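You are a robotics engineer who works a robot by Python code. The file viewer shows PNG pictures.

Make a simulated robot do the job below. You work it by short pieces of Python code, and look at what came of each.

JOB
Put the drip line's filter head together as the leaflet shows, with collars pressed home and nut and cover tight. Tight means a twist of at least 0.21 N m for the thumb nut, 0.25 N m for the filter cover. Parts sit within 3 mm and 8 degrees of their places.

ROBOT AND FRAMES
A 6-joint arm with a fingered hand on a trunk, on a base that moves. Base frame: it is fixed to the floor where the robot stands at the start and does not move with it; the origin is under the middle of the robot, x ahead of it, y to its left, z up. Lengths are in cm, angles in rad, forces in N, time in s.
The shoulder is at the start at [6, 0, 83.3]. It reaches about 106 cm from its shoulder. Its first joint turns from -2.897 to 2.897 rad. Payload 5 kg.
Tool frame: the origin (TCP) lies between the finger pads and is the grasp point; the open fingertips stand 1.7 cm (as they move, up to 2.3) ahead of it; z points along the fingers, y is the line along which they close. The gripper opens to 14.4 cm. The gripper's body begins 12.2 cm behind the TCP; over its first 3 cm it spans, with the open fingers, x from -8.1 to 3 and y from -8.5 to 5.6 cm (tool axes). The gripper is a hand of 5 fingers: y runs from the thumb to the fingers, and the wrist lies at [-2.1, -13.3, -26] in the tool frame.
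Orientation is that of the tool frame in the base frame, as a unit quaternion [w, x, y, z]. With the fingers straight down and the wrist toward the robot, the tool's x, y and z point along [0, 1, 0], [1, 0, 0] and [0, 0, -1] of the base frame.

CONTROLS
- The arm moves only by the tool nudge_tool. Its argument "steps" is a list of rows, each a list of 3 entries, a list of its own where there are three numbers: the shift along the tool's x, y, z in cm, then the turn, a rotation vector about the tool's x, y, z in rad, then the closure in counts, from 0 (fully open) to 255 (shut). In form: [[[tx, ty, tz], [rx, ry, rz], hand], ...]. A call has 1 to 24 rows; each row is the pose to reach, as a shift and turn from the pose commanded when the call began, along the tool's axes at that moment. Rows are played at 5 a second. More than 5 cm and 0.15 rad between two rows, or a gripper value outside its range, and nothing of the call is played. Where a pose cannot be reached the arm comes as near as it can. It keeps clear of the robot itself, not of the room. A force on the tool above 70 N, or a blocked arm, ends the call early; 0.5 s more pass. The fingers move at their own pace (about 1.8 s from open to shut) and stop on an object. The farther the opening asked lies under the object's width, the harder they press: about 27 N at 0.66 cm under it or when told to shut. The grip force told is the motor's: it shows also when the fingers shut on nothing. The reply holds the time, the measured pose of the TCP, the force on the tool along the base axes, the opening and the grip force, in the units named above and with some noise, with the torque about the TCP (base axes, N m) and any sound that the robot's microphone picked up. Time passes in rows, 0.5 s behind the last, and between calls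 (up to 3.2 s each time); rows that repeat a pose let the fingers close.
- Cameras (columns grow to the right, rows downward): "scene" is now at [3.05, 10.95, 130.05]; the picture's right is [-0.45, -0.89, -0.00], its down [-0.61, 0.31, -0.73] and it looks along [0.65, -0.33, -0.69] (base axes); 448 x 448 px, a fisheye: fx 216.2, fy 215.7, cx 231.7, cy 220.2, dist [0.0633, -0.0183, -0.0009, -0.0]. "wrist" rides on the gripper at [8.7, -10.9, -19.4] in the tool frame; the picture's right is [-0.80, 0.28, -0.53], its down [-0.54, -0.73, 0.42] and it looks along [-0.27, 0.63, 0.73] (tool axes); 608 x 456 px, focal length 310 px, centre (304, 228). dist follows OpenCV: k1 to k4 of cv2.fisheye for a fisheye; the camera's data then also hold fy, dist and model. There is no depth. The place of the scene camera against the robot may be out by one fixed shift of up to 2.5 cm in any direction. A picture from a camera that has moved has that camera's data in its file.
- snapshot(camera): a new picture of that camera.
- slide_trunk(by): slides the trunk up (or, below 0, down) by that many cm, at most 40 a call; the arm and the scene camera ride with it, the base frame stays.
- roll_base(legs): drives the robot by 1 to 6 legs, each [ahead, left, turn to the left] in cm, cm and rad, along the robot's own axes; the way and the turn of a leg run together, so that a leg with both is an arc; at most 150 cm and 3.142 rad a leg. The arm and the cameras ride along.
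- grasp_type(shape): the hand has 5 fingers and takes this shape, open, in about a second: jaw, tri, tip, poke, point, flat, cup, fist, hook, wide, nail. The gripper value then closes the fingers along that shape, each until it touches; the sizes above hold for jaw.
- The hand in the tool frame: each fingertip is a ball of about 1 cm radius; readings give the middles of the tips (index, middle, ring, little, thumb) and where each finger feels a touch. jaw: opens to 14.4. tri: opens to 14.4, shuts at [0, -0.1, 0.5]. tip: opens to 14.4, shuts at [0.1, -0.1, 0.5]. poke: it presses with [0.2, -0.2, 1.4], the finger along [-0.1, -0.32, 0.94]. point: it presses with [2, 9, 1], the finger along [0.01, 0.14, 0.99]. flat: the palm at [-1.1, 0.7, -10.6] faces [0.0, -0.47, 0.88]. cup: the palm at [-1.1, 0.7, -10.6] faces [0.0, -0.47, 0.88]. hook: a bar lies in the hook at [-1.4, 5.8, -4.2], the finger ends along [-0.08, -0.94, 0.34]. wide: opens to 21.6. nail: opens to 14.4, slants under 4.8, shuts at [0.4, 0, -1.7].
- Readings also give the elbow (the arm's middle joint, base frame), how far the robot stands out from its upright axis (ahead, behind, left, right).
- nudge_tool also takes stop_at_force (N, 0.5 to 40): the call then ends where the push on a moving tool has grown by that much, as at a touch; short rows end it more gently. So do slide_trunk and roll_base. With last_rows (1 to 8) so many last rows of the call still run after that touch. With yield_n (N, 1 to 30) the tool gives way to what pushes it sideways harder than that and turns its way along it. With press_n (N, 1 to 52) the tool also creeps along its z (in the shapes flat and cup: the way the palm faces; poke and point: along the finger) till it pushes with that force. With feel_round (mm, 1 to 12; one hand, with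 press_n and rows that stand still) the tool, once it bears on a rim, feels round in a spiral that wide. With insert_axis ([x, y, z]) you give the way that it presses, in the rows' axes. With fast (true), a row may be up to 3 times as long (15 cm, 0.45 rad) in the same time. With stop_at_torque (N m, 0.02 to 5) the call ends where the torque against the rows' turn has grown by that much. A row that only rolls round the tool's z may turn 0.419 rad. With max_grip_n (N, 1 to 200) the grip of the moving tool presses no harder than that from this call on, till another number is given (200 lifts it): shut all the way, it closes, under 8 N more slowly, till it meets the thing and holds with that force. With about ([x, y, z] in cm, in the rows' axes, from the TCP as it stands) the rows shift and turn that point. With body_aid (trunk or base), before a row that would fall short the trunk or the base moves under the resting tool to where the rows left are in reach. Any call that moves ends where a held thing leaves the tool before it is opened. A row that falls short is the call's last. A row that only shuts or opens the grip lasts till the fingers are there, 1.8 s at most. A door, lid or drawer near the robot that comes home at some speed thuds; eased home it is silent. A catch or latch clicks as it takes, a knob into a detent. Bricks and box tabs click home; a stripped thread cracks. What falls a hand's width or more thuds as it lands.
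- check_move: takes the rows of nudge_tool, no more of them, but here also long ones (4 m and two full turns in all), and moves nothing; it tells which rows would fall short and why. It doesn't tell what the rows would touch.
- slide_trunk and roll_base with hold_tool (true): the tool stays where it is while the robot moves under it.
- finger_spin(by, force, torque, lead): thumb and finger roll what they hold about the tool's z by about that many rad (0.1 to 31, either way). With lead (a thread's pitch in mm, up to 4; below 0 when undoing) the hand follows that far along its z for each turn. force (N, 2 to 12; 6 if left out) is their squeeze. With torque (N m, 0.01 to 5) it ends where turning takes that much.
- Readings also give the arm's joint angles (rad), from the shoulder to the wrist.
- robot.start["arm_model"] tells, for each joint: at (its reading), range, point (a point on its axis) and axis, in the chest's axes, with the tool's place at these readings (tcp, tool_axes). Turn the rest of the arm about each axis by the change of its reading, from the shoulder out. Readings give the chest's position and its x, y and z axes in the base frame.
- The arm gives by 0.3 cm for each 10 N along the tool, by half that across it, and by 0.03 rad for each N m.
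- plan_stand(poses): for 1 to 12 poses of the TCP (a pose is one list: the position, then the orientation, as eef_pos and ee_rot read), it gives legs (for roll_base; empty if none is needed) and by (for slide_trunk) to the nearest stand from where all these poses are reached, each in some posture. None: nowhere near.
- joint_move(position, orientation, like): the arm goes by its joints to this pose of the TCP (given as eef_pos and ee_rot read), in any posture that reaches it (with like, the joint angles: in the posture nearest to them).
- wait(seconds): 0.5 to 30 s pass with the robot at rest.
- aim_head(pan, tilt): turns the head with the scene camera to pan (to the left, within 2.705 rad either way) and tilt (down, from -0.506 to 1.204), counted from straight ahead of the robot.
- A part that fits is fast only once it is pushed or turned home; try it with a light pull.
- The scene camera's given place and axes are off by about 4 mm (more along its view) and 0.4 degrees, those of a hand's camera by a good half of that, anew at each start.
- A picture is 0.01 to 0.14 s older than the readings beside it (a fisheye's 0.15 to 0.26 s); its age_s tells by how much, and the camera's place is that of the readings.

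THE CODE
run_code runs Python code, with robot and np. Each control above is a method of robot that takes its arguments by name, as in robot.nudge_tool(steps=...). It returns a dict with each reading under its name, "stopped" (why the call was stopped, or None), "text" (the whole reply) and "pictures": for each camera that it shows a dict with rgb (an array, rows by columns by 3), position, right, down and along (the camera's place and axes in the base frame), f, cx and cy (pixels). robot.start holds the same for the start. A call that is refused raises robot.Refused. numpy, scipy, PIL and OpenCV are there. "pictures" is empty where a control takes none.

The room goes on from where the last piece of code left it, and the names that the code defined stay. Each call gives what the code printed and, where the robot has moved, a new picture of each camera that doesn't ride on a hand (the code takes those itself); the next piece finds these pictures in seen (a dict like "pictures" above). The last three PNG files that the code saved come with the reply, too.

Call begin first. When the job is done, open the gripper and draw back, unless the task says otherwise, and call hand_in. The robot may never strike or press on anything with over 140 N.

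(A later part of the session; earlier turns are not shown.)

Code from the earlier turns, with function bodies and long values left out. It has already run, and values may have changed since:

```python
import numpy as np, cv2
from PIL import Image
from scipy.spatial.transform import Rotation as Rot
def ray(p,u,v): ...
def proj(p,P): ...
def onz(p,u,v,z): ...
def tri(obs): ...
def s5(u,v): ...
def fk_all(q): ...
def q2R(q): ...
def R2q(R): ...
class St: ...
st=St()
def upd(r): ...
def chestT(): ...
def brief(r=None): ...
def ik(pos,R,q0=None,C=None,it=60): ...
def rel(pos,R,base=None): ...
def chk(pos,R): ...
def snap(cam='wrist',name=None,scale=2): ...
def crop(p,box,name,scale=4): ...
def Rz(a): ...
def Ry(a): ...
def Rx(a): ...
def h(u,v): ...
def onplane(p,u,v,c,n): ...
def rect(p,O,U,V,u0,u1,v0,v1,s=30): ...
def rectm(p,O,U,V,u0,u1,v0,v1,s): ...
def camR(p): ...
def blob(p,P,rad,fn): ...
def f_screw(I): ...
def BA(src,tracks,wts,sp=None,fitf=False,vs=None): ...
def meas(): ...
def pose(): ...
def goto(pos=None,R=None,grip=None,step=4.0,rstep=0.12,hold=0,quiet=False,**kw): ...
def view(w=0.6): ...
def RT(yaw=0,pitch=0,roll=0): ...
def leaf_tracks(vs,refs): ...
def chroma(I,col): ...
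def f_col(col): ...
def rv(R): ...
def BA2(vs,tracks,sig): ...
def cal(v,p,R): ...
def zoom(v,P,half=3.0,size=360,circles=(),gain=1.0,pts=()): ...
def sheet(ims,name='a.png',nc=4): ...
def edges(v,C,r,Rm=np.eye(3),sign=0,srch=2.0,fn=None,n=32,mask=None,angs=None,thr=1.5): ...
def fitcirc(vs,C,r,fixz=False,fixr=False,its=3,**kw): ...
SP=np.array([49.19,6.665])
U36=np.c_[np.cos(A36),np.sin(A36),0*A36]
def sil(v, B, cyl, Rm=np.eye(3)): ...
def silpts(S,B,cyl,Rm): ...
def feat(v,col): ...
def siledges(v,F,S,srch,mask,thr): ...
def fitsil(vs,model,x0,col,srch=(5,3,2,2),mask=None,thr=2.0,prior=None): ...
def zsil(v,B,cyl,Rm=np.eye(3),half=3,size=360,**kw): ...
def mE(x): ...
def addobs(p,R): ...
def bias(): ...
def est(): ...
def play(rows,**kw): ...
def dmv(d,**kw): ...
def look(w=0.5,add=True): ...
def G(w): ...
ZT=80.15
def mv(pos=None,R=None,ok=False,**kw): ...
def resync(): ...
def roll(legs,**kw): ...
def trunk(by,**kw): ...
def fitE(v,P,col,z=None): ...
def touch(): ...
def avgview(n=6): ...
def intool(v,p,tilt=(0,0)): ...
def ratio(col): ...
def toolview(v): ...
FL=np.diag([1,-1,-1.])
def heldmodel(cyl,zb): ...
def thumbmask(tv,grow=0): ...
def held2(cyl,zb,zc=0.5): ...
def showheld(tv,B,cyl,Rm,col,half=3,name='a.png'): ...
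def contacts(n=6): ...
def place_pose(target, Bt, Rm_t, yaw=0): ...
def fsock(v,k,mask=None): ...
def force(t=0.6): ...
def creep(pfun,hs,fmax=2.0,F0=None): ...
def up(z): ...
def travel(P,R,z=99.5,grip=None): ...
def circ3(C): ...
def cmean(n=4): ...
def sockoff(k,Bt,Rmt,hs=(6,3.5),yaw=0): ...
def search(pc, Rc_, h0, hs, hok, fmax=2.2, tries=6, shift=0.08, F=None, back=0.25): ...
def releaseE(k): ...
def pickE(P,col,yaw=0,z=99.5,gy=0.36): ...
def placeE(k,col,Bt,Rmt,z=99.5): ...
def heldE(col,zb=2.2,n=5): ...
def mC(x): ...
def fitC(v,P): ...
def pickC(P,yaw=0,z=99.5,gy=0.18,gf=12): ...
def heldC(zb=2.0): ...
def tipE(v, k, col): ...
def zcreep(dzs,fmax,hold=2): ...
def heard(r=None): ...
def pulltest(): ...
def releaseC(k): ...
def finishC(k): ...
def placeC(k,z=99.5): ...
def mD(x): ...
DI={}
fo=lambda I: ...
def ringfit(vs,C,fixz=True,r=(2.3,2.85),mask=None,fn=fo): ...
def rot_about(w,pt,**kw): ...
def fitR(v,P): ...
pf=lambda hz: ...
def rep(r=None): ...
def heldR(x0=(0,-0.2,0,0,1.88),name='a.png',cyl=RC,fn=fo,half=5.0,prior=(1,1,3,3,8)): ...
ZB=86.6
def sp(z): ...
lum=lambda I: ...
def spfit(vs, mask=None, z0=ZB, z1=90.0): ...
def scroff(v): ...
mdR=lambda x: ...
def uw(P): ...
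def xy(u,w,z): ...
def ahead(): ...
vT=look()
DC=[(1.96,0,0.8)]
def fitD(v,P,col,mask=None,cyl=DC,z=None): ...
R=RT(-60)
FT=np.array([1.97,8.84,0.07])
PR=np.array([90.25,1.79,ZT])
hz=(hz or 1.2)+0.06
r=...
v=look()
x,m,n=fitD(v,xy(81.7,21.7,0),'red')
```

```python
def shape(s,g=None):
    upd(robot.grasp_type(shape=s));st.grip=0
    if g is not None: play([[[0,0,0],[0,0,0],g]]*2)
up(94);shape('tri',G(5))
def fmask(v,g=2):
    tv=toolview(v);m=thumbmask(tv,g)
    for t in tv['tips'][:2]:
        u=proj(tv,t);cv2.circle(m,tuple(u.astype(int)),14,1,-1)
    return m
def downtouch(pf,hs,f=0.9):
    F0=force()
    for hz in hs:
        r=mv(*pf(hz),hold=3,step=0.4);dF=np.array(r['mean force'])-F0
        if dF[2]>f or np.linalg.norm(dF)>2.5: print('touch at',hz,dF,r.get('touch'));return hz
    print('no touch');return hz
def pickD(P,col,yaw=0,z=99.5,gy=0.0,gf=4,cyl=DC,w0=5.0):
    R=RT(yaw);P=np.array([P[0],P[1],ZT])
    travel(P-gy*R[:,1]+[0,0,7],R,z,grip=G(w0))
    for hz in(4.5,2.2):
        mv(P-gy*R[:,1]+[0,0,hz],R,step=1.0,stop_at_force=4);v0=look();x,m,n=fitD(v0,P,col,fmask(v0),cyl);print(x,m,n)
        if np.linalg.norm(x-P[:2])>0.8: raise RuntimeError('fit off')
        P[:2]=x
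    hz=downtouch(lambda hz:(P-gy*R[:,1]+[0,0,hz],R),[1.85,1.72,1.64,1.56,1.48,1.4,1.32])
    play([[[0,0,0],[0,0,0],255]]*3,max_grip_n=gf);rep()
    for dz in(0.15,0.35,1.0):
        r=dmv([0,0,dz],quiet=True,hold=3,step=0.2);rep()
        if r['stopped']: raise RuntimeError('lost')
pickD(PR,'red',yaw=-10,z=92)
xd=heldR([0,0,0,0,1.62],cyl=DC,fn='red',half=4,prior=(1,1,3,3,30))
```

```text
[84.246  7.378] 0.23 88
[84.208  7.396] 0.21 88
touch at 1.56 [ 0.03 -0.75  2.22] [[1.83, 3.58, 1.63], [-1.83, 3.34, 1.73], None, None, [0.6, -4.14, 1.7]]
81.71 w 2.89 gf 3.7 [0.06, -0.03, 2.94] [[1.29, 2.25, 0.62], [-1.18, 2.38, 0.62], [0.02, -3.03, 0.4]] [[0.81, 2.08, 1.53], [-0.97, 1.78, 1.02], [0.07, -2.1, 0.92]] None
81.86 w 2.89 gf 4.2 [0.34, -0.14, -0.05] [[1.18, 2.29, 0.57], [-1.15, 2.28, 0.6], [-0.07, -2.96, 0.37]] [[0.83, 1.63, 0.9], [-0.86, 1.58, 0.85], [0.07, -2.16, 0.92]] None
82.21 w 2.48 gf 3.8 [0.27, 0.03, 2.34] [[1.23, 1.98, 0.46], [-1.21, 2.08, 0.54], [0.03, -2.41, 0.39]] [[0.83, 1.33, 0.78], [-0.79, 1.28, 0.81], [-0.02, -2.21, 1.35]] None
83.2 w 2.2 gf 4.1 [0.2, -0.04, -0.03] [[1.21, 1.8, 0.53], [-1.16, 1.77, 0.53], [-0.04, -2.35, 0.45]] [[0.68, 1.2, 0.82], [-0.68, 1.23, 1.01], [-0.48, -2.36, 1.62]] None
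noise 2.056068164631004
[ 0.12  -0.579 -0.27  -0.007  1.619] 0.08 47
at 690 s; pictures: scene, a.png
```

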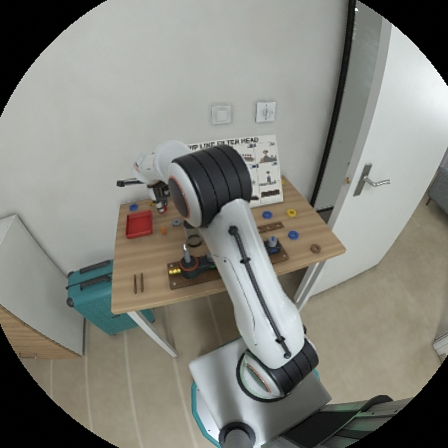

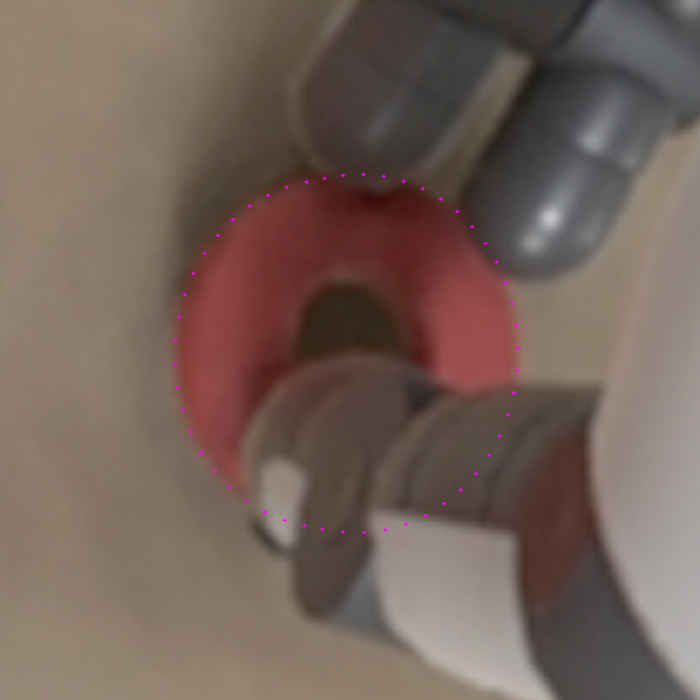

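```python
p0,R0=est()
downtouch(lambda hz:(np.r_[p0[:2],ZT+hz],R0),[2.5,2.2,2.1,2.0,1.9,1.8,1.7])
play([[[0,0,0],[0,0,0],G(5)]]*3);mv(est()[0]+[0,0,7],step=1.5)
v=look();x,m,n=fitD(v,PR,'red',fmask(v));print(x,m,n);PR[:2]=x
shape('nail',G(4.6));r=play([[[0,0,0],[0,0,0],G(4.6)]]*8);print(r['text'])
v=look();Image.fromarray(v['rgb']).resize((1216,912)).save('a.png')
```

```text
touch at 2.2 [ 0.54 -0.32  1.74] [[0.8, 1.16, 0.78], [-0.85, 1.14, 0.85], None, None, [-0.29, -2.29, 1.43]]
[83.799  7.548] 0.26 104
time: 701.9
eef_pos: [84.09, 7.34, 89.5]
ee_rot: [0.0, 0.817, 0.576, 0.001]
ft_force: [0.6, 0.5, -0.2]
mean force: [0.12, -0.05, 0.04]
ft_torque: [0.0, -0.03, 0.01]
gripper_width: 4.44
grasp_force: 0.1
shape: nail
fingertips: [[0.16, 3.29, -1.64], [-1.17, -0.47, -6.71], [-3.47, -0.97, -7.89], [-5.17, -1.17, -8.77], [0.16, -3.5, -1.79]]
joint angles: [-0.162, 0.492, 0.0, 1.396, -0.675, 0.838, 0.552]
elbow: [30.87, 3.14, 124.64]
joints allow a turn about the tool's z of: [1.222, -1.745]
trunk travel left (down, up): [-36.2, 22.8]
robot x, y, heading: [4.76, 0.17, -0.004]
stands out: [88.0, 31.9, 31.9, 31.9]
chest position: [5.22, 0.08, 95.25]
chest axes: [[1.0, 0.0, -0.0015], [0.0, 1.0, -0.0006], [0.0015, 0.0006, 1.0]]
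head pan, tilt: [-0.471, 0.756]
at 702 s; pictures: scene, a.png
```

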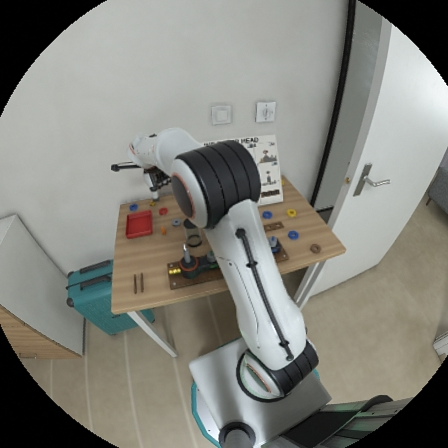

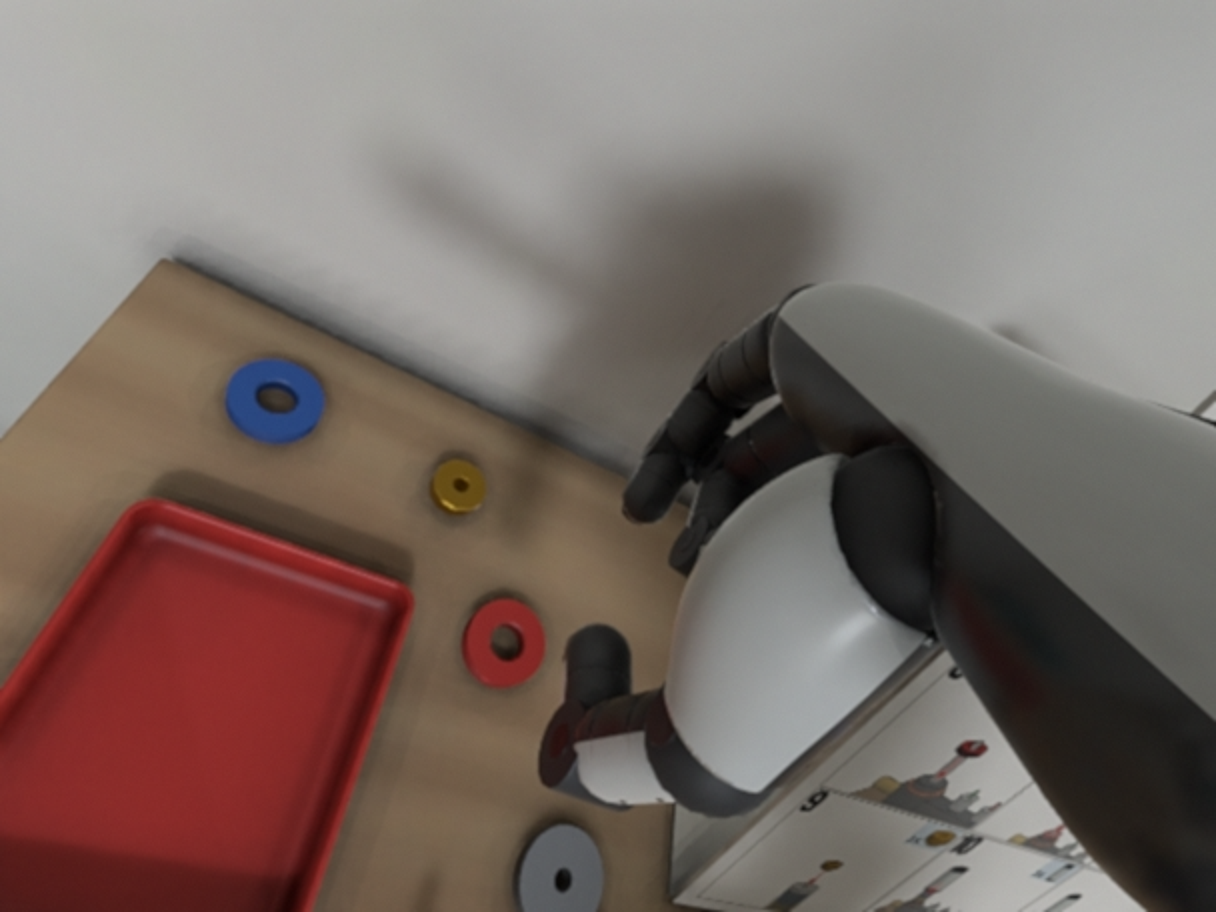

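```python
def nmask(v,g=0):
    tv=toolview(v);m=np.zeros((456,608),np.uint8)
    for i,dirn in((0,np.array([0.15,0.75,-0.65])),(4,np.array([0.4,-0.85,-0.3]))):
        for s in(0,0.7,1.4,2.1,2.8):
            c=tv['tips'][i]+s*dirn;u=proj(tv,c);cv2.circle(m,tuple(u.astype(int)),16+g,1,-1)
    return m
R=RT(-10);NC=np.array([0.22,-0.1,0])
pf=lambda hz:(PR+[0,0,hz]-R@NC,R)
for hz in(3,0.8):
    mv(*pf(hz),step=1,stop_at_force=4);v=look();x,m,n=fitD(v,PR,'red',nmask(v));print(x,m,n);PR[:2]=x
hz=downtouch(pf,[0.4,0.15,-0.05,-0.2,-0.35,-0.45,-0.55,-0.65,-0.75,-0.85,-0.95]);rep()
v=look();t2=dict(v);t2['rgb']=v['rgb']//2+(nmask(v)[...,None]*np.array([0,0,100])).astype(np.uint8)
sheet([zsil(v,PR,DC,half=5,size=700,gain=1.6),zsil(t2,PR,DC,half=5,size=700,gain=1.6)],'a.png',2)
```

```text
[83.771  7.518] 0.22 86
[83.787  7.461] 0.25 90
touch at -0.85 [ 0.48 -0.34  2.93] [[0.69, 2.82, -0.6], None, None, None, None]
79.3 w 4.45 gf 0.2 [0.32, -0.54, 3.24] [[0.16, 3.29, -1.64], [-1.17, -0.47, -6.71], [0.16, -3.5, -1.79]] [[0.69, 2.82, -0.6], None, None] None
at 718 s; pictures: scene, a.png
```

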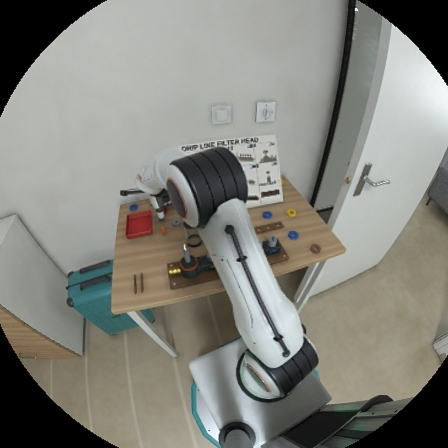

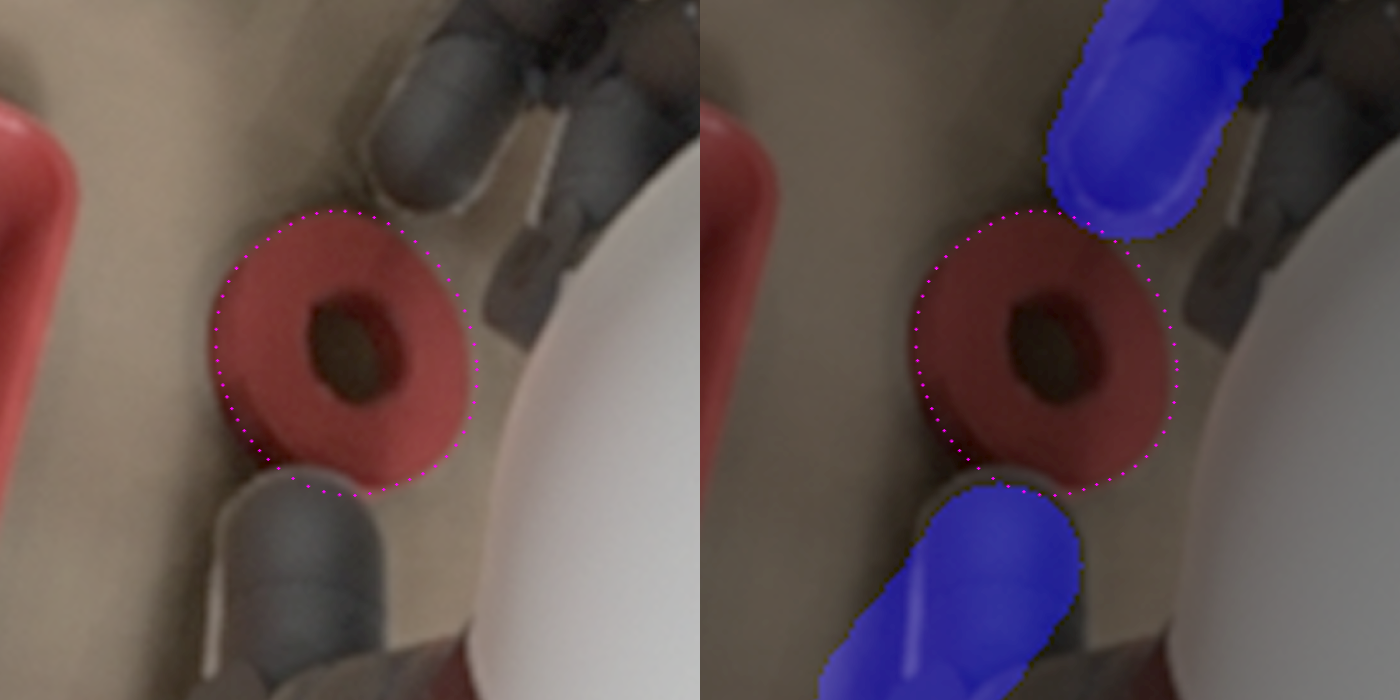

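```python
dmv([0,0,0.06],quiet=True)
play([[[0,0,0],[0,0,0],255]]*3,max_grip_n=5);rep()
for dz in(0.2,0.4,1.2):
    r=dmv([0,0,dz],quiet=True,hold=3,step=0.2);rep()
    if r['stopped']: raise RuntimeError('lost')
def nmask(v,g=0):
    tv=toolview(v);m=np.zeros((456,608),np.uint8)
    for i,dirn,r_ in((0,np.array([0.15,0.75,-0.65]),15),(4,np.array([0.15,-0.95,-0.05]),21)):
        for s in(0,0.7,1.4,2.1,2.8):
            c=tv['tips'][i]+s*dirn;u=proj(tv,c);cv2.circle(m,tuple(u.astype(int)),r_+g,1,-1)
    return m
def heldD(col,x0=(0.25,-0.1,0,0,-0.68),cyl=DC,rh=0.83,prior=(1,1,3,3,30),name='a.png'):
    tv=toolview(avgview(3));tv['mask']=nmask(tv)
    md=lambda x:(np.array([x[0],x[1],x[4]]),cyl,Rot.from_rotvec([x[2],x[3],0]).as_matrix()@FL)
    x,m,n=fitsil([tv],md,x0,col,prior=prior,srch=(4,3,2,2));print('held',x,m,n)
    B,_,Rm=md(x);top=B+Rm[:,2]*cyl[-1][2]
    sheet([zsil(tv,B,cyl,Rm,half=3.5,size=600,gain=1.6,circles=[(top,rh,Rm),(top,cyl[-1][0],Rm)])],name,1);return B,Rm,x
Bt,Rmt,xd=heldD('red')
```

```text
79.36 w 3.54 gf 4.9 [0.34, -0.14, 1.85] [[0.34, 2.62, -1.73], [-1.15, -0.47, -7.93], [0.28, -2.89, -1.81]] [[0.3, 1.86, -1.52], None, [0.31, -1.96, -1.51]] None
79.57 w 3.52 gf 5.4 [-0.08, 0.43, 0.05] [[0.34, 2.62, -1.73], [-1.2, -0.51, -8.04], [0.28, -2.89, -1.81]] [[0.32, 1.9, -1.52], None, [0.19, -2.08, -1.44]] None
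79.97 w 3.52 gf 5.4 [0.32, 0.11, -0.3] [[0.34, 2.62, -1.73], [-1.2, -0.51, -8.04], [0.28, -2.89, -1.81]] [[0.3, 1.9, -1.5], None, [0.27, -2.06, -1.58]] None
81.18 w 3.52 gf 5.3 [-0.24, 0.12, 0.19] [[0.34, 2.62, -1.73], [-1.2, -0.51, -8.04], [0.28, -2.89, -1.81]] [[0.36, 1.89, -1.54], None, [0.32, -1.96, -1.52]] None
noise 1.226465300313393
held [ 0.441 -0.146 -0.013 -0.019 -0.894] 0.09 80
at 725 s; pictures: scene, a.png
```

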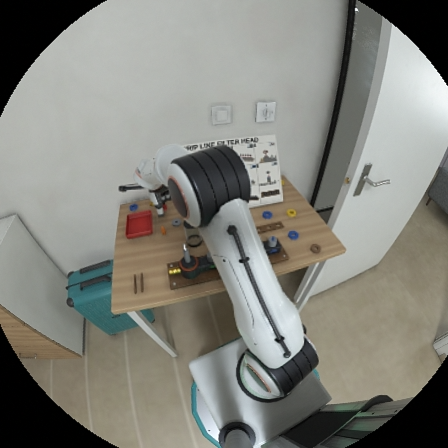

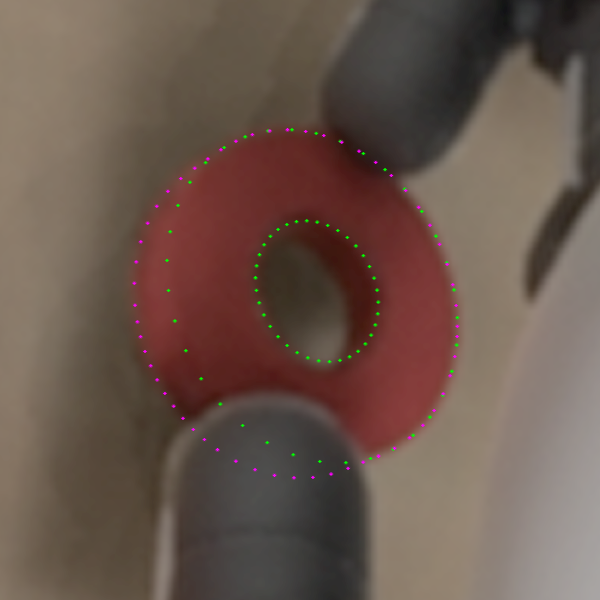

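```python
def heldD(col,zb=-0.72,cyl=DC,rh=0.83,name='a.png',x0=None):
    tv=toolview(avgview(3));tv['mask']=nmask(tv)
    md=lambda x:(np.array([x[0],x[1],zb]),[(x[4],0,cyl[0][2])],Rot.from_rotvec([x[2],x[3],0]).as_matrix()@FL)
    x,m,n=fitsil([tv],md,[0.3,-0.05,0,0,cyl[0][0]] if x0 is None else x0,col,prior=(1,1,5,5,5),srch=(4,3,2,2));print('held',x,m,n)
    B,cy,Rm=md(x);top=B+Rm[:,2]*cyl[-1][2]
    sheet([zsil(tv,B,cy,Rm,half=3.5,size=600,gain=1.6,circles=[(top,rh,Rm),(top,cy[-1][0],Rm)])],name,1);return B,Rm,x
Bt,Rmt,xd=heldD('red')
def basex(x):
    d=x-st.r['robot x, y, heading'][0]
    if abs(d)>1: roll([[d,0,0]],hold_tool=True)
def spoff(Bt,Rmt,zs=(99,96.5),yaw=0):
    o=[]
    for z in zs:
        mv(*place_pose(sp(z),Bt,Rmt,yaw),step=1.5);v=look();s=scroff(v);print('screws',s)
        if s: o.append(np.mean(s,0))
    return np.r_[np.mean(o,0),0],v
mv(xy(76,24,90),step=2);mv(xy(66,24,97.5),RT(0),step=2.5);basex(-5);rep()
mv(*place_pose(sp(98),Bt,Rmt),step=2.5)
Bt,Rmt,xd=heldD('red',x0=xd)
off,v=spoff(Bt,Rmt,(97,95.2))
sheet([zoom(v,sp(93),5,800,gain=1.5,circles=[(sp(94.4)+off,0.4),(sp(92.1)+off,0.76),(sp(ZB)+off,2.3)])],'b.png',1)
```

```text
noise 1.1885137860466417
held [ 0.36  -0.043 -0.009 -0.02   1.982] 0.08 80
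[-4.52, -0.13, -0.006] None [69.22, 12.37, 97.5]
97.5 w 3.32 gf 4.9 None [[0.24, 2.55, -1.59], [-1.2, -0.51, -8.04], [0.26, -2.79, -1.62]] [[0.33, 1.84, -1.42], None, [0.27, -1.96, -1.39]] None
noise 1.1858195987692497
held [ 0.434 -0.136 -0.009 -0.025  1.946] 0.11 79
screws [array([-0.048,  0.077]), array([0.079, 0.047])]
screws [array([-0.074,  0.156]), array([0.07, 0.1 ])]
at 738 s; pictures: scene, a.png, b.png
```

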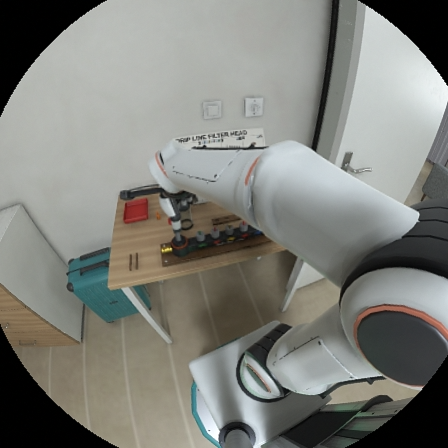

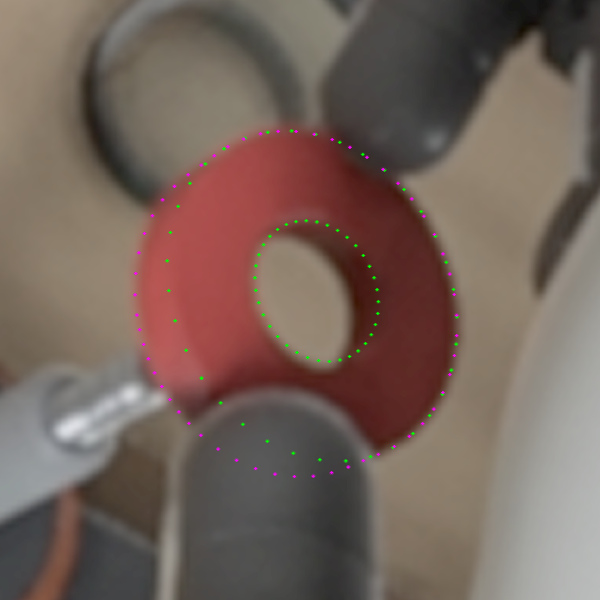

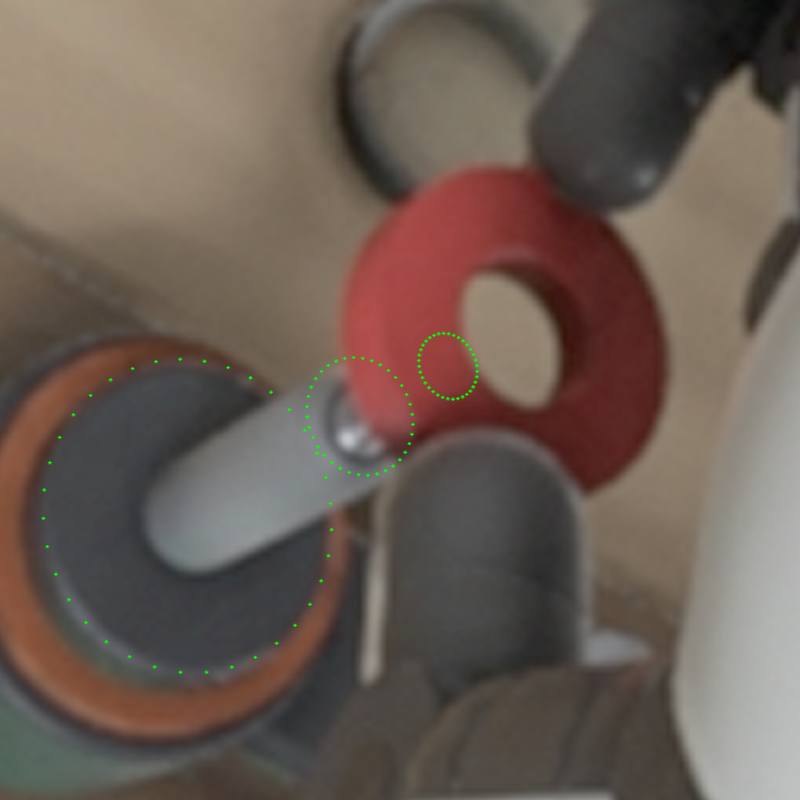

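```python
def zcontact(n=5):
    T,C=contacts(n);C=np.array([[c[0],c[4]] for c in C if c and c[0] and c[4]]);m=C.mean(0);print('contacts',m.ravel());return m
def heldD2(col,cyl=DC,rh=0.83):
    m=zcontact();return heldD(col,m[:,2].mean()+cyl[-1][2],cyl,rh)
def heldmask(v,Bt,r=2.0,hgt=0.8):
    tv=toolview(v);m=nmask(v,2)
    q=np.r_[proj(tv,Bt+(r+0.25)*U36),proj(tv,Bt+(r+0.25)*U36-[0,0,hgt])].astype(np.int32);cv2.fillConvexPoly(m,cv2.convexHull(q),1);return m
def spoff(Bt,Rmt,zs,zbase=ZB,yaw=0):
    o=[]
    for z in zs:
        mv(*place_pose(sp(z),Bt,Rmt,yaw),step=1.5);v=look();s=scroff(v)
        x,m,n=fitsil([v],lambda x:(np.array([x[0],x[1],zbase]),[(0.77,0,92.1-zbase)],np.eye(3)),SP,lambda I:I[...,2],srch=(3,2,2),mask=heldmask(v,Bt),thr=8)
        print('screws',np.mean(s,0),'spindle',x-SP,m,n);o.append(0.5*(x-SP)+0.5*(np.mean(s,0)-[0,0.04]))
    return np.r_[np.mean(o,0),0],v
Bt,Rmt,xd=heldD2('red')
off,v=spoff(Bt,Rmt,(96.5,95.2));print(off)
pc,Rc_=place_pose(sp(92.1)+off,Bt,Rmt)
mv(pc+[0,0,2.5],Rc_,step=0.6)
print(creep(lambda hz:(pc+[0,0,hz],Rc_),[2.1,1.6,1.0,0.5],fmax=1.5))
print(search(pc,Rc_,0,[0.2,0.05,-0.1,-0.25,-0.45,-0.7,-1.0],-1.2,tries=4,fmax=1.6))
v=look();rep();sheet([zoom(v,sp(91),4.5,700,gain=1.5)],'b.png',1)
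```

```text
contacts [ 0.298  1.872 -1.408  0.31  -1.972 -1.398]
noise 1.4322063703399774
held [ 0.384 -0.062 -0.02  -0.019  1.962] 0.1 78
screws [-0.043  0.072] spindle [-0.06   0.004] 0.22 72
screws [-0.013  0.043] spindle [ 0.006 -0.016] 0.34 64
[-0.028  0.005  0.   ]
2.1 [-0.03 -0.26 -0.09] 3.32 5.1 []
1.6 [-0.16 -0.02 -0.53] 3.32 4.9 []
1.0 [ 0.01 -0.16 -0.3 ] 3.32 5.2 []
0.5 [-0.24  0.03  0.04] 3.32 5.9 []
(None, array([-0.24,  0.03,  0.04]))
0.2 [-0.01 -0.04  0.24] 3.29 4.8 []
0.05 [ 0.25 -0.22  0.07] 3.29 5.0 []
-0.1 [0.3  0.15 0.04] 3.29 5.3 []
-0.25 [ 0.51 -0.24  0.05] 3.28 5.4 []
-0.45 [0.4  0.27 0.28] 3.28 5.0 []
-0.7 [ 0.33  0.35 -0.14] 3.25 5.1 []
-1.0 [ 0.25  0.99 -0.13] 3.25 4.9 []
(array([0., 0., 0.]), None)
90.5 w 3.25 gf 5.1 [-0.22, 0.62, -0.09] [[0.24, 2.55, -1.59], [-1.2, -0.51, -8.04], [0.29, -2.9, -1.76]] [[0.3, 1.84, -1.44], None, [0.46, -2.01, -1.37]] None
at 755 s; pictures: scene, a.png, b.png
```

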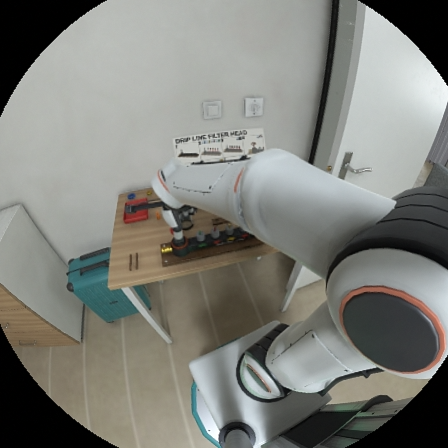

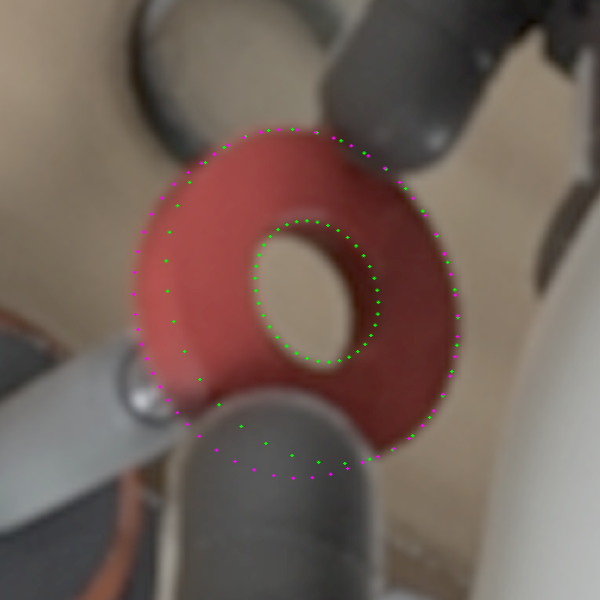

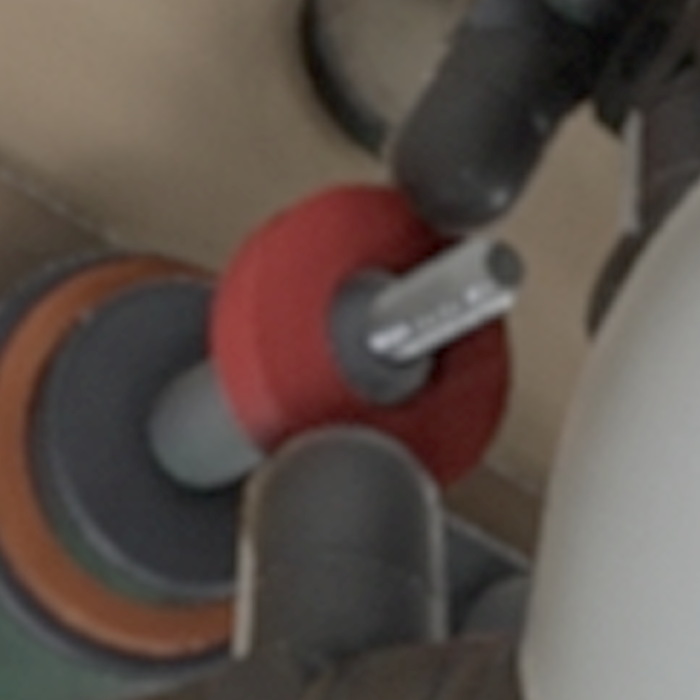

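```python
def slidedown(pc,Rc_,zseat):
    hs=list(np.arange(-1.6,zseat-92.1+0.3,-0.6))+[zseat-92.1+0.25]
    off=np.zeros(3);F0=np.zeros(3)
    for hz in hs:
        r=mv(pc+off+[0,0,hz],Rc_,step=0.3,hold=3,ok=True);F=np.array(r.get('mean force',r['ft_force']));print(round(92.1+hz,2),F,[i for i,t in enumerate(r.get('touch') or []) if t],r['stopped'])
        if r['stopped'] or np.linalg.norm(F)>2.5: break
        if np.linalg.norm(F[:2])>0.7: off[:2]+=F[:2]*0.035
def releaseD(zseat):
    play([[[0,0,0],[0,0,0],G(4.5)]]*3);print(heard());v1=look()
    mv(np.r_[est()[0][:2],96.5],step=1.5);v2=look()
    sheet([zoom(v,sp(zseat+1),4.5,600,gain=1.5,circles=[(sp(zseat+0.8),1.97)]) for v in(v1,v2)],'b.png',2)
slidedown(pc,Rc_,ZB);releaseD(ZB)
```

```text
90.5 [0.82 1.68 0.12] [0, 4] None
89.9 [ 1.5  -1.15  0.72] [0, 4] None
89.3 [-0.54 -0.45 -0.06] [0, 4] None
88.7 [-0.44  0.14 -0.05] [0, 4] None
88.1 [-0.72  0.2  -0.15] [0, 4] None
87.5 [-0.09 -0.15 -0.23] [0, 4] None
86.85 [-0.97  0.33  4.72] [0, 4] None
[]
at 768 s; pictures: scene, b.png
```

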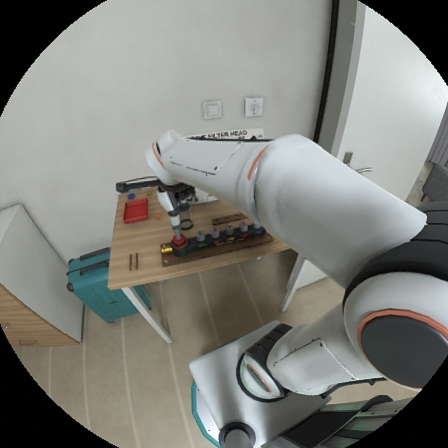

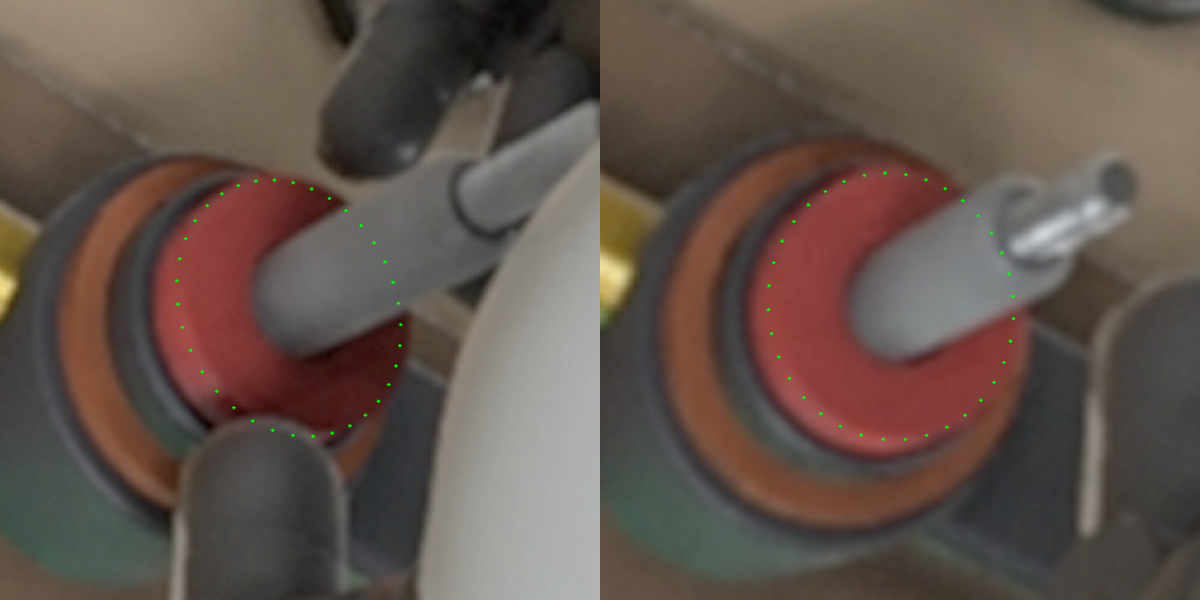

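```python
NC=np.array([0.28,-0.08,0])
def pickN(P,col,yaw=0,z=97,cyl=DC,w0=4.6,approach=True,gf=5):
    R=RT(yaw);P=np.array([P[0],P[1],ZT]);pf=lambda hz:(P+[0,0,hz]-R@NC,R)
    if approach: travel(*pf(6),z,grip=G(w0))
    for hz in(3,0.8):
        mv(*pf(hz),step=1,stop_at_force=4,grip=G(w0));v=look();x,m,n=fitD(v,P,col,nmask(v),cyl);print(x,m,n)
        if np.linalg.norm(x-P[:2])>0.8: raise RuntimeError('fit off')
        P[:2]=x
    hz=downtouch(pf,[0.2,-0.2,-0.5,-0.62,-0.72,-0.8,-0.88,-0.96,-1.04])
    if hz>-0.55: raise RuntimeError('touch too high')
    dmv([0,0,0.04],quiet=True)
    play([[[0,0,0],[0,0,0],255]]*3,max_grip_n=gf);rep()
    for dz in(0.3,1.5):
        r=dmv([0,0,dz],quiet=True,hold=3,step=0.2);rep()
        if r['stopped']: raise RuntimeError('lost')
def placeD(col,zseat):
    up(96.5);mv(*place_pose(sp(98),np.array([0.35,-0.05,-0.65]),FL),step=2.5)
    Bt,Rmt,xd=heldD2(col)
    assert np.abs(xd[2:4]).max()<0.12
    off,v=spoff(Bt,Rmt,(96.5,95.2),zseat);print(off);assert np.linalg.norm(off)<0.25
    pc,Rc_=place_pose(sp(92.1)+off,Bt,Rmt)
    mv(pc+[0,0,2.6],Rc_,step=0.6)
    hz,F=creep(lambda hz:(pc+[0,0,hz],Rc_),[2.1,1.5,0.6],fmax=1.8);assert hz is None
    last=zseat-92.1+0.35
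    hs=[h_ for h_ in[0.2,0.05,-0.1,-0.25,-0.45,-0.7,-1.0] if h_>=last]
    o,hz=search(pc,Rc_,0,hs,-0.6,tries=4,fmax=1.8)
    if last<-1.2 and hz is None: slidedown(pc+o,Rc_,zseat+0.15)
    releaseD(zseat)
pickN(DI['yelA'][0],'yellow')
heldD2('yellow')
```

```text
[ 57.617 -41.438] 0.21 80
[ 57.562 -41.358] 0.2 83
touch at -0.8 [0.22 0.22 1.94] [[0.71, 2.82, -0.54], None, None, None, None]
79.39 w 3.48 gf 4.9 [0.19, -0.05, 1.83] [[0.3, 2.71, -1.55], [-1.26, -0.65, -7.84], [0.29, -2.86, -1.84]] [[0.51, 2.01, -1.33], None, [0.21, -2.04, -1.48]] None
79.69 w 3.44 gf 5.3 [-0.21, -0.1, -0.11] [[0.3, 2.71, -1.55], [-1.26, -0.32, -8.11], [0.29, -2.86, -1.84]] [[0.45, 1.96, -1.4], None, [0.14, -1.93, -1.33]] None
81.2 w 3.44 gf 5.3 [-0.03, -0.21, -0.07] [[0.3, 2.71, -1.55], [-1.26, -0.32, -8.11], [0.29, -2.86, -1.84]] [[0.45, 1.92, -1.45], None, [0.24, -2.0, -1.49]] None
contacts [ 0.4    1.93  -1.37   0.214 -2.03  -1.408]
noise 5.706728236647513
held [ 0.341 -0.009  0.    -0.02   1.984] 0.05 79
at 792 s; pictures: scene, a.png
```

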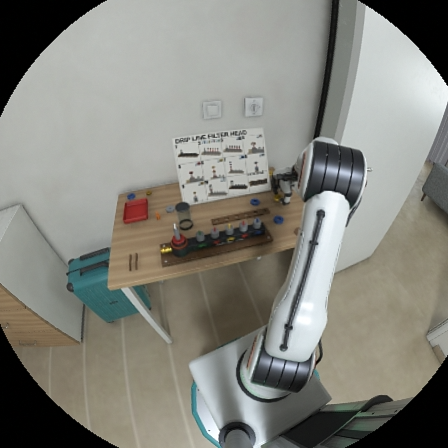

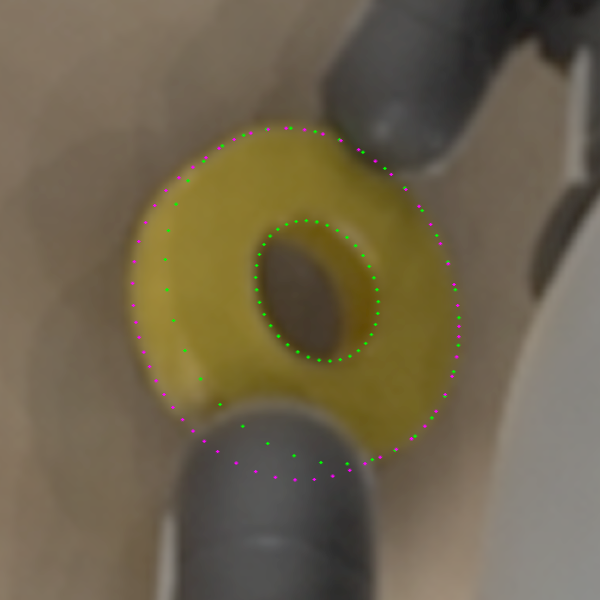

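```python
TD=0.88
placeD('yellow',ZB+TD)
```

```text
contacts [ 0.374  1.894 -1.394  0.208 -1.988 -1.418]
noise 1.2214914820838492
held [ 0.38  -0.033 -0.005 -0.02   1.972] 0.09 79
screws [0.083 0.036] spindle [ 0.018 -0.003] 0.25 64
screws [ 0.164 -0.008] spindle [ 0.091 -0.043] 0.21 59
[ 0.089 -0.025  0.   ]
2.1 [ 0.16 -0.45 -0.2 ] 3.43 4.4 []
1.5 [-0.16 -0.22 -0.33] 3.43 4.8 []
0.6 [ 0.01 -0.76 -0.42] 3.43 5.1 []
0.2 [-0.2  -0.11  0.04] 3.43 5.0 []
0.05 [-0.2   0.03  0.45] 3.43 4.2 []
-0.1 [-0.77 -0.03  0.05] 3.43 5.1 []
-0.25 [-0.45  0.17  0.16] 3.39 4.7 []
-0.45 [-0.61  0.41  0.35] 3.39 4.6 []
-0.7 [-0.84  0.61  0.02] 3.39 4.8 []
-1.0 [-1.1   0.82  0.59] 3.37 4.9 []
90.5 [-0.53 -0.08 -0.03] [0, 4] None
89.9 [-0.14  0.73  0.11] [0, 4] None
89.3 [-0.52  0.06  0.34] [0, 4] None
88.7 [-1.86 -0.36  0.5 ] [0, 4] None
88.1 [-0.8   0.39  0.35] [0, 4] None
87.88 [-0.48  0.46  0.12] [0, 4] None
[]
at 825 s; pictures: scene, a.png, b.png
```

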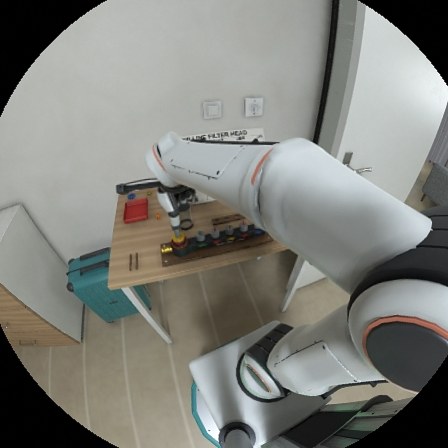

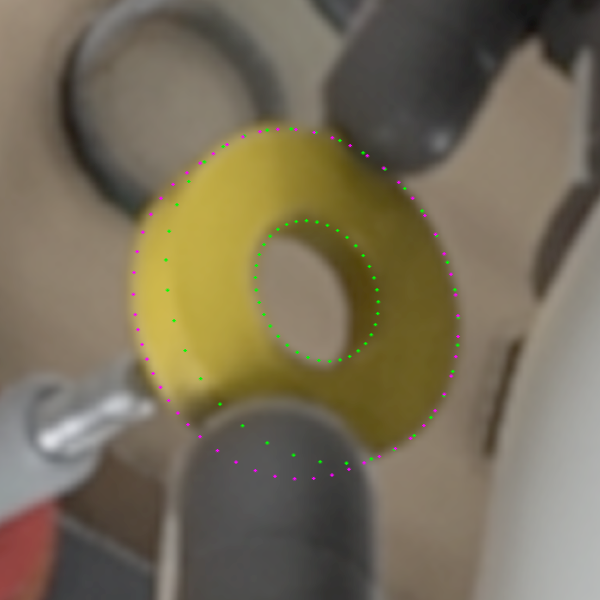

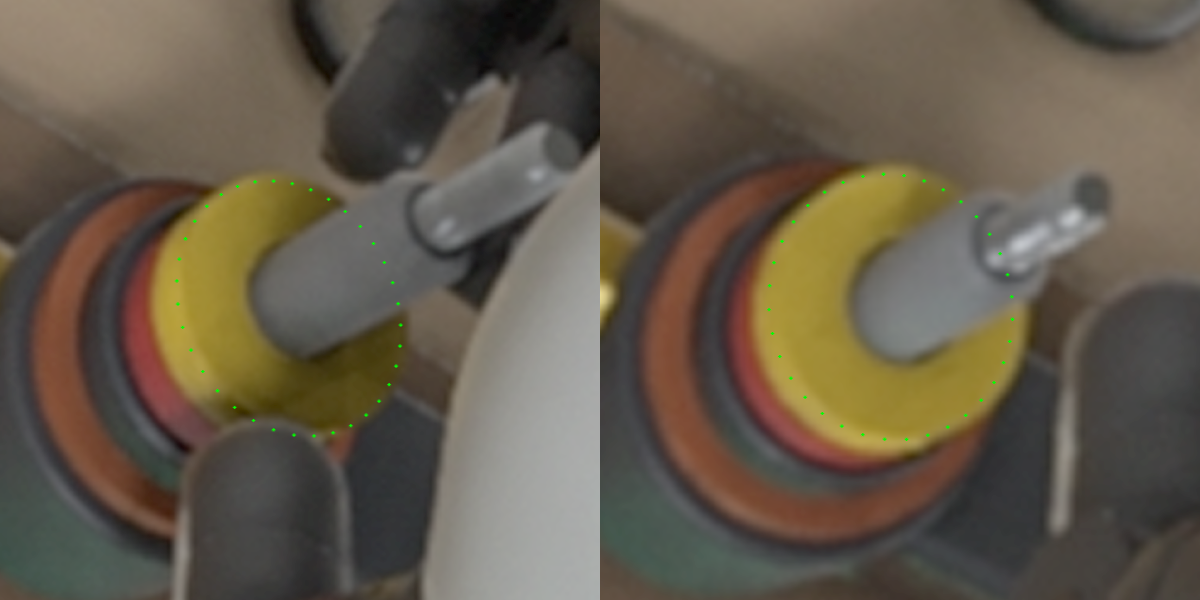

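```python
def dragD(P,col,yaw,path,via):
    R=RT(yaw);FT=np.array(st.r['fingertips'][0]);FT=0.5*FT+0.5*np.array([1.97,8.84,0.07]);P=np.array([P[0],P[1],ZT])
    for q_ in via: mv(q_-R@FT,R,step=3)
    mv(P+[0,0,6]-R@FT,R,step=1.5,stop_at_force=4);v=look();x,m,n=fitD(v,P,col);print(x,m,n);assert np.linalg.norm(x-P[:2])<0.6;P[:2]=x
    Image.fromarray(v['rgb']).resize((1216,912)).save('c.png')
    mv(P+[0,0,2.6]-R@FT,R,step=1,stop_at_force=3)
    hz,F=creep(lambda hz:(P+[0,0,hz]-R@FT,R),[2.1,1.8,1.55,1.4,1.3,1.2],fmax=1.2);print(touch())
    assert hz is None or hz<1.6
    hz=(hz or 1.2)+0.06
    mv(P+[0,0,hz]-R@FT,R)
    for u_,w_ in path:
        r=mv(xy(u_,w_,ZT+hz)-R@FT,R,step=0.5,hold=2,stop_at_force=5);print(r.get('mean force'),r.get('touch'))
    mv(est()[0]+[0,0,6],step=1);v=look()
    x,m,n=fitD(v,xy(path[-1][0]+0.15,path[-1][1],0),col);print(x,m,n,uw(x))
    Image.fromarray(v['rgb']).resize((1216,912)).save('a.png');return x
up(98);mv(xy(55,-30,98),RT(0));basex(3);shape('point');upd(robot.wait(seconds=1))
PY=dragD(DI['yelB'][0],'yellow',0,[(82,-37.1),(76,-37.2)],[xy(66,-37.5,95),xy(76,-37.3,88)])
```

```text
[2.75, 0.04, 0.001] None [49.11, -38.94, 98.02]
[ 79.005 -51.296] 0.17 51
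2.1 [ 0.27  0.53 -0.2 ] 13.64 0.1 []
1.8 [0.54 0.09 0.03] 13.64 0.2 []
1.55 [0.33 0.29 0.07] 13.64 0.0 []
1.4 [ 0.34 -0.09  0.87] 0.01 0.1 []
1.3 [0.37 0.1  1.51] 0.01 0.0 []
['touch: [[2.49, 9.87, 0.64], -, -, -, -]']
[0.46, -0.3, 2.42] [[2.59, 9.73, 0.81], None, None, None, None]
[-0.26, 0.09, 2.63] [[2.52, 9.59, 0.92], None, None, None, None]
[ 68.758 -49.639] 0.14 49 [ 76.204 -37.211   0.   ]
at 857 s; pictures: scene, c.png, a.png
```

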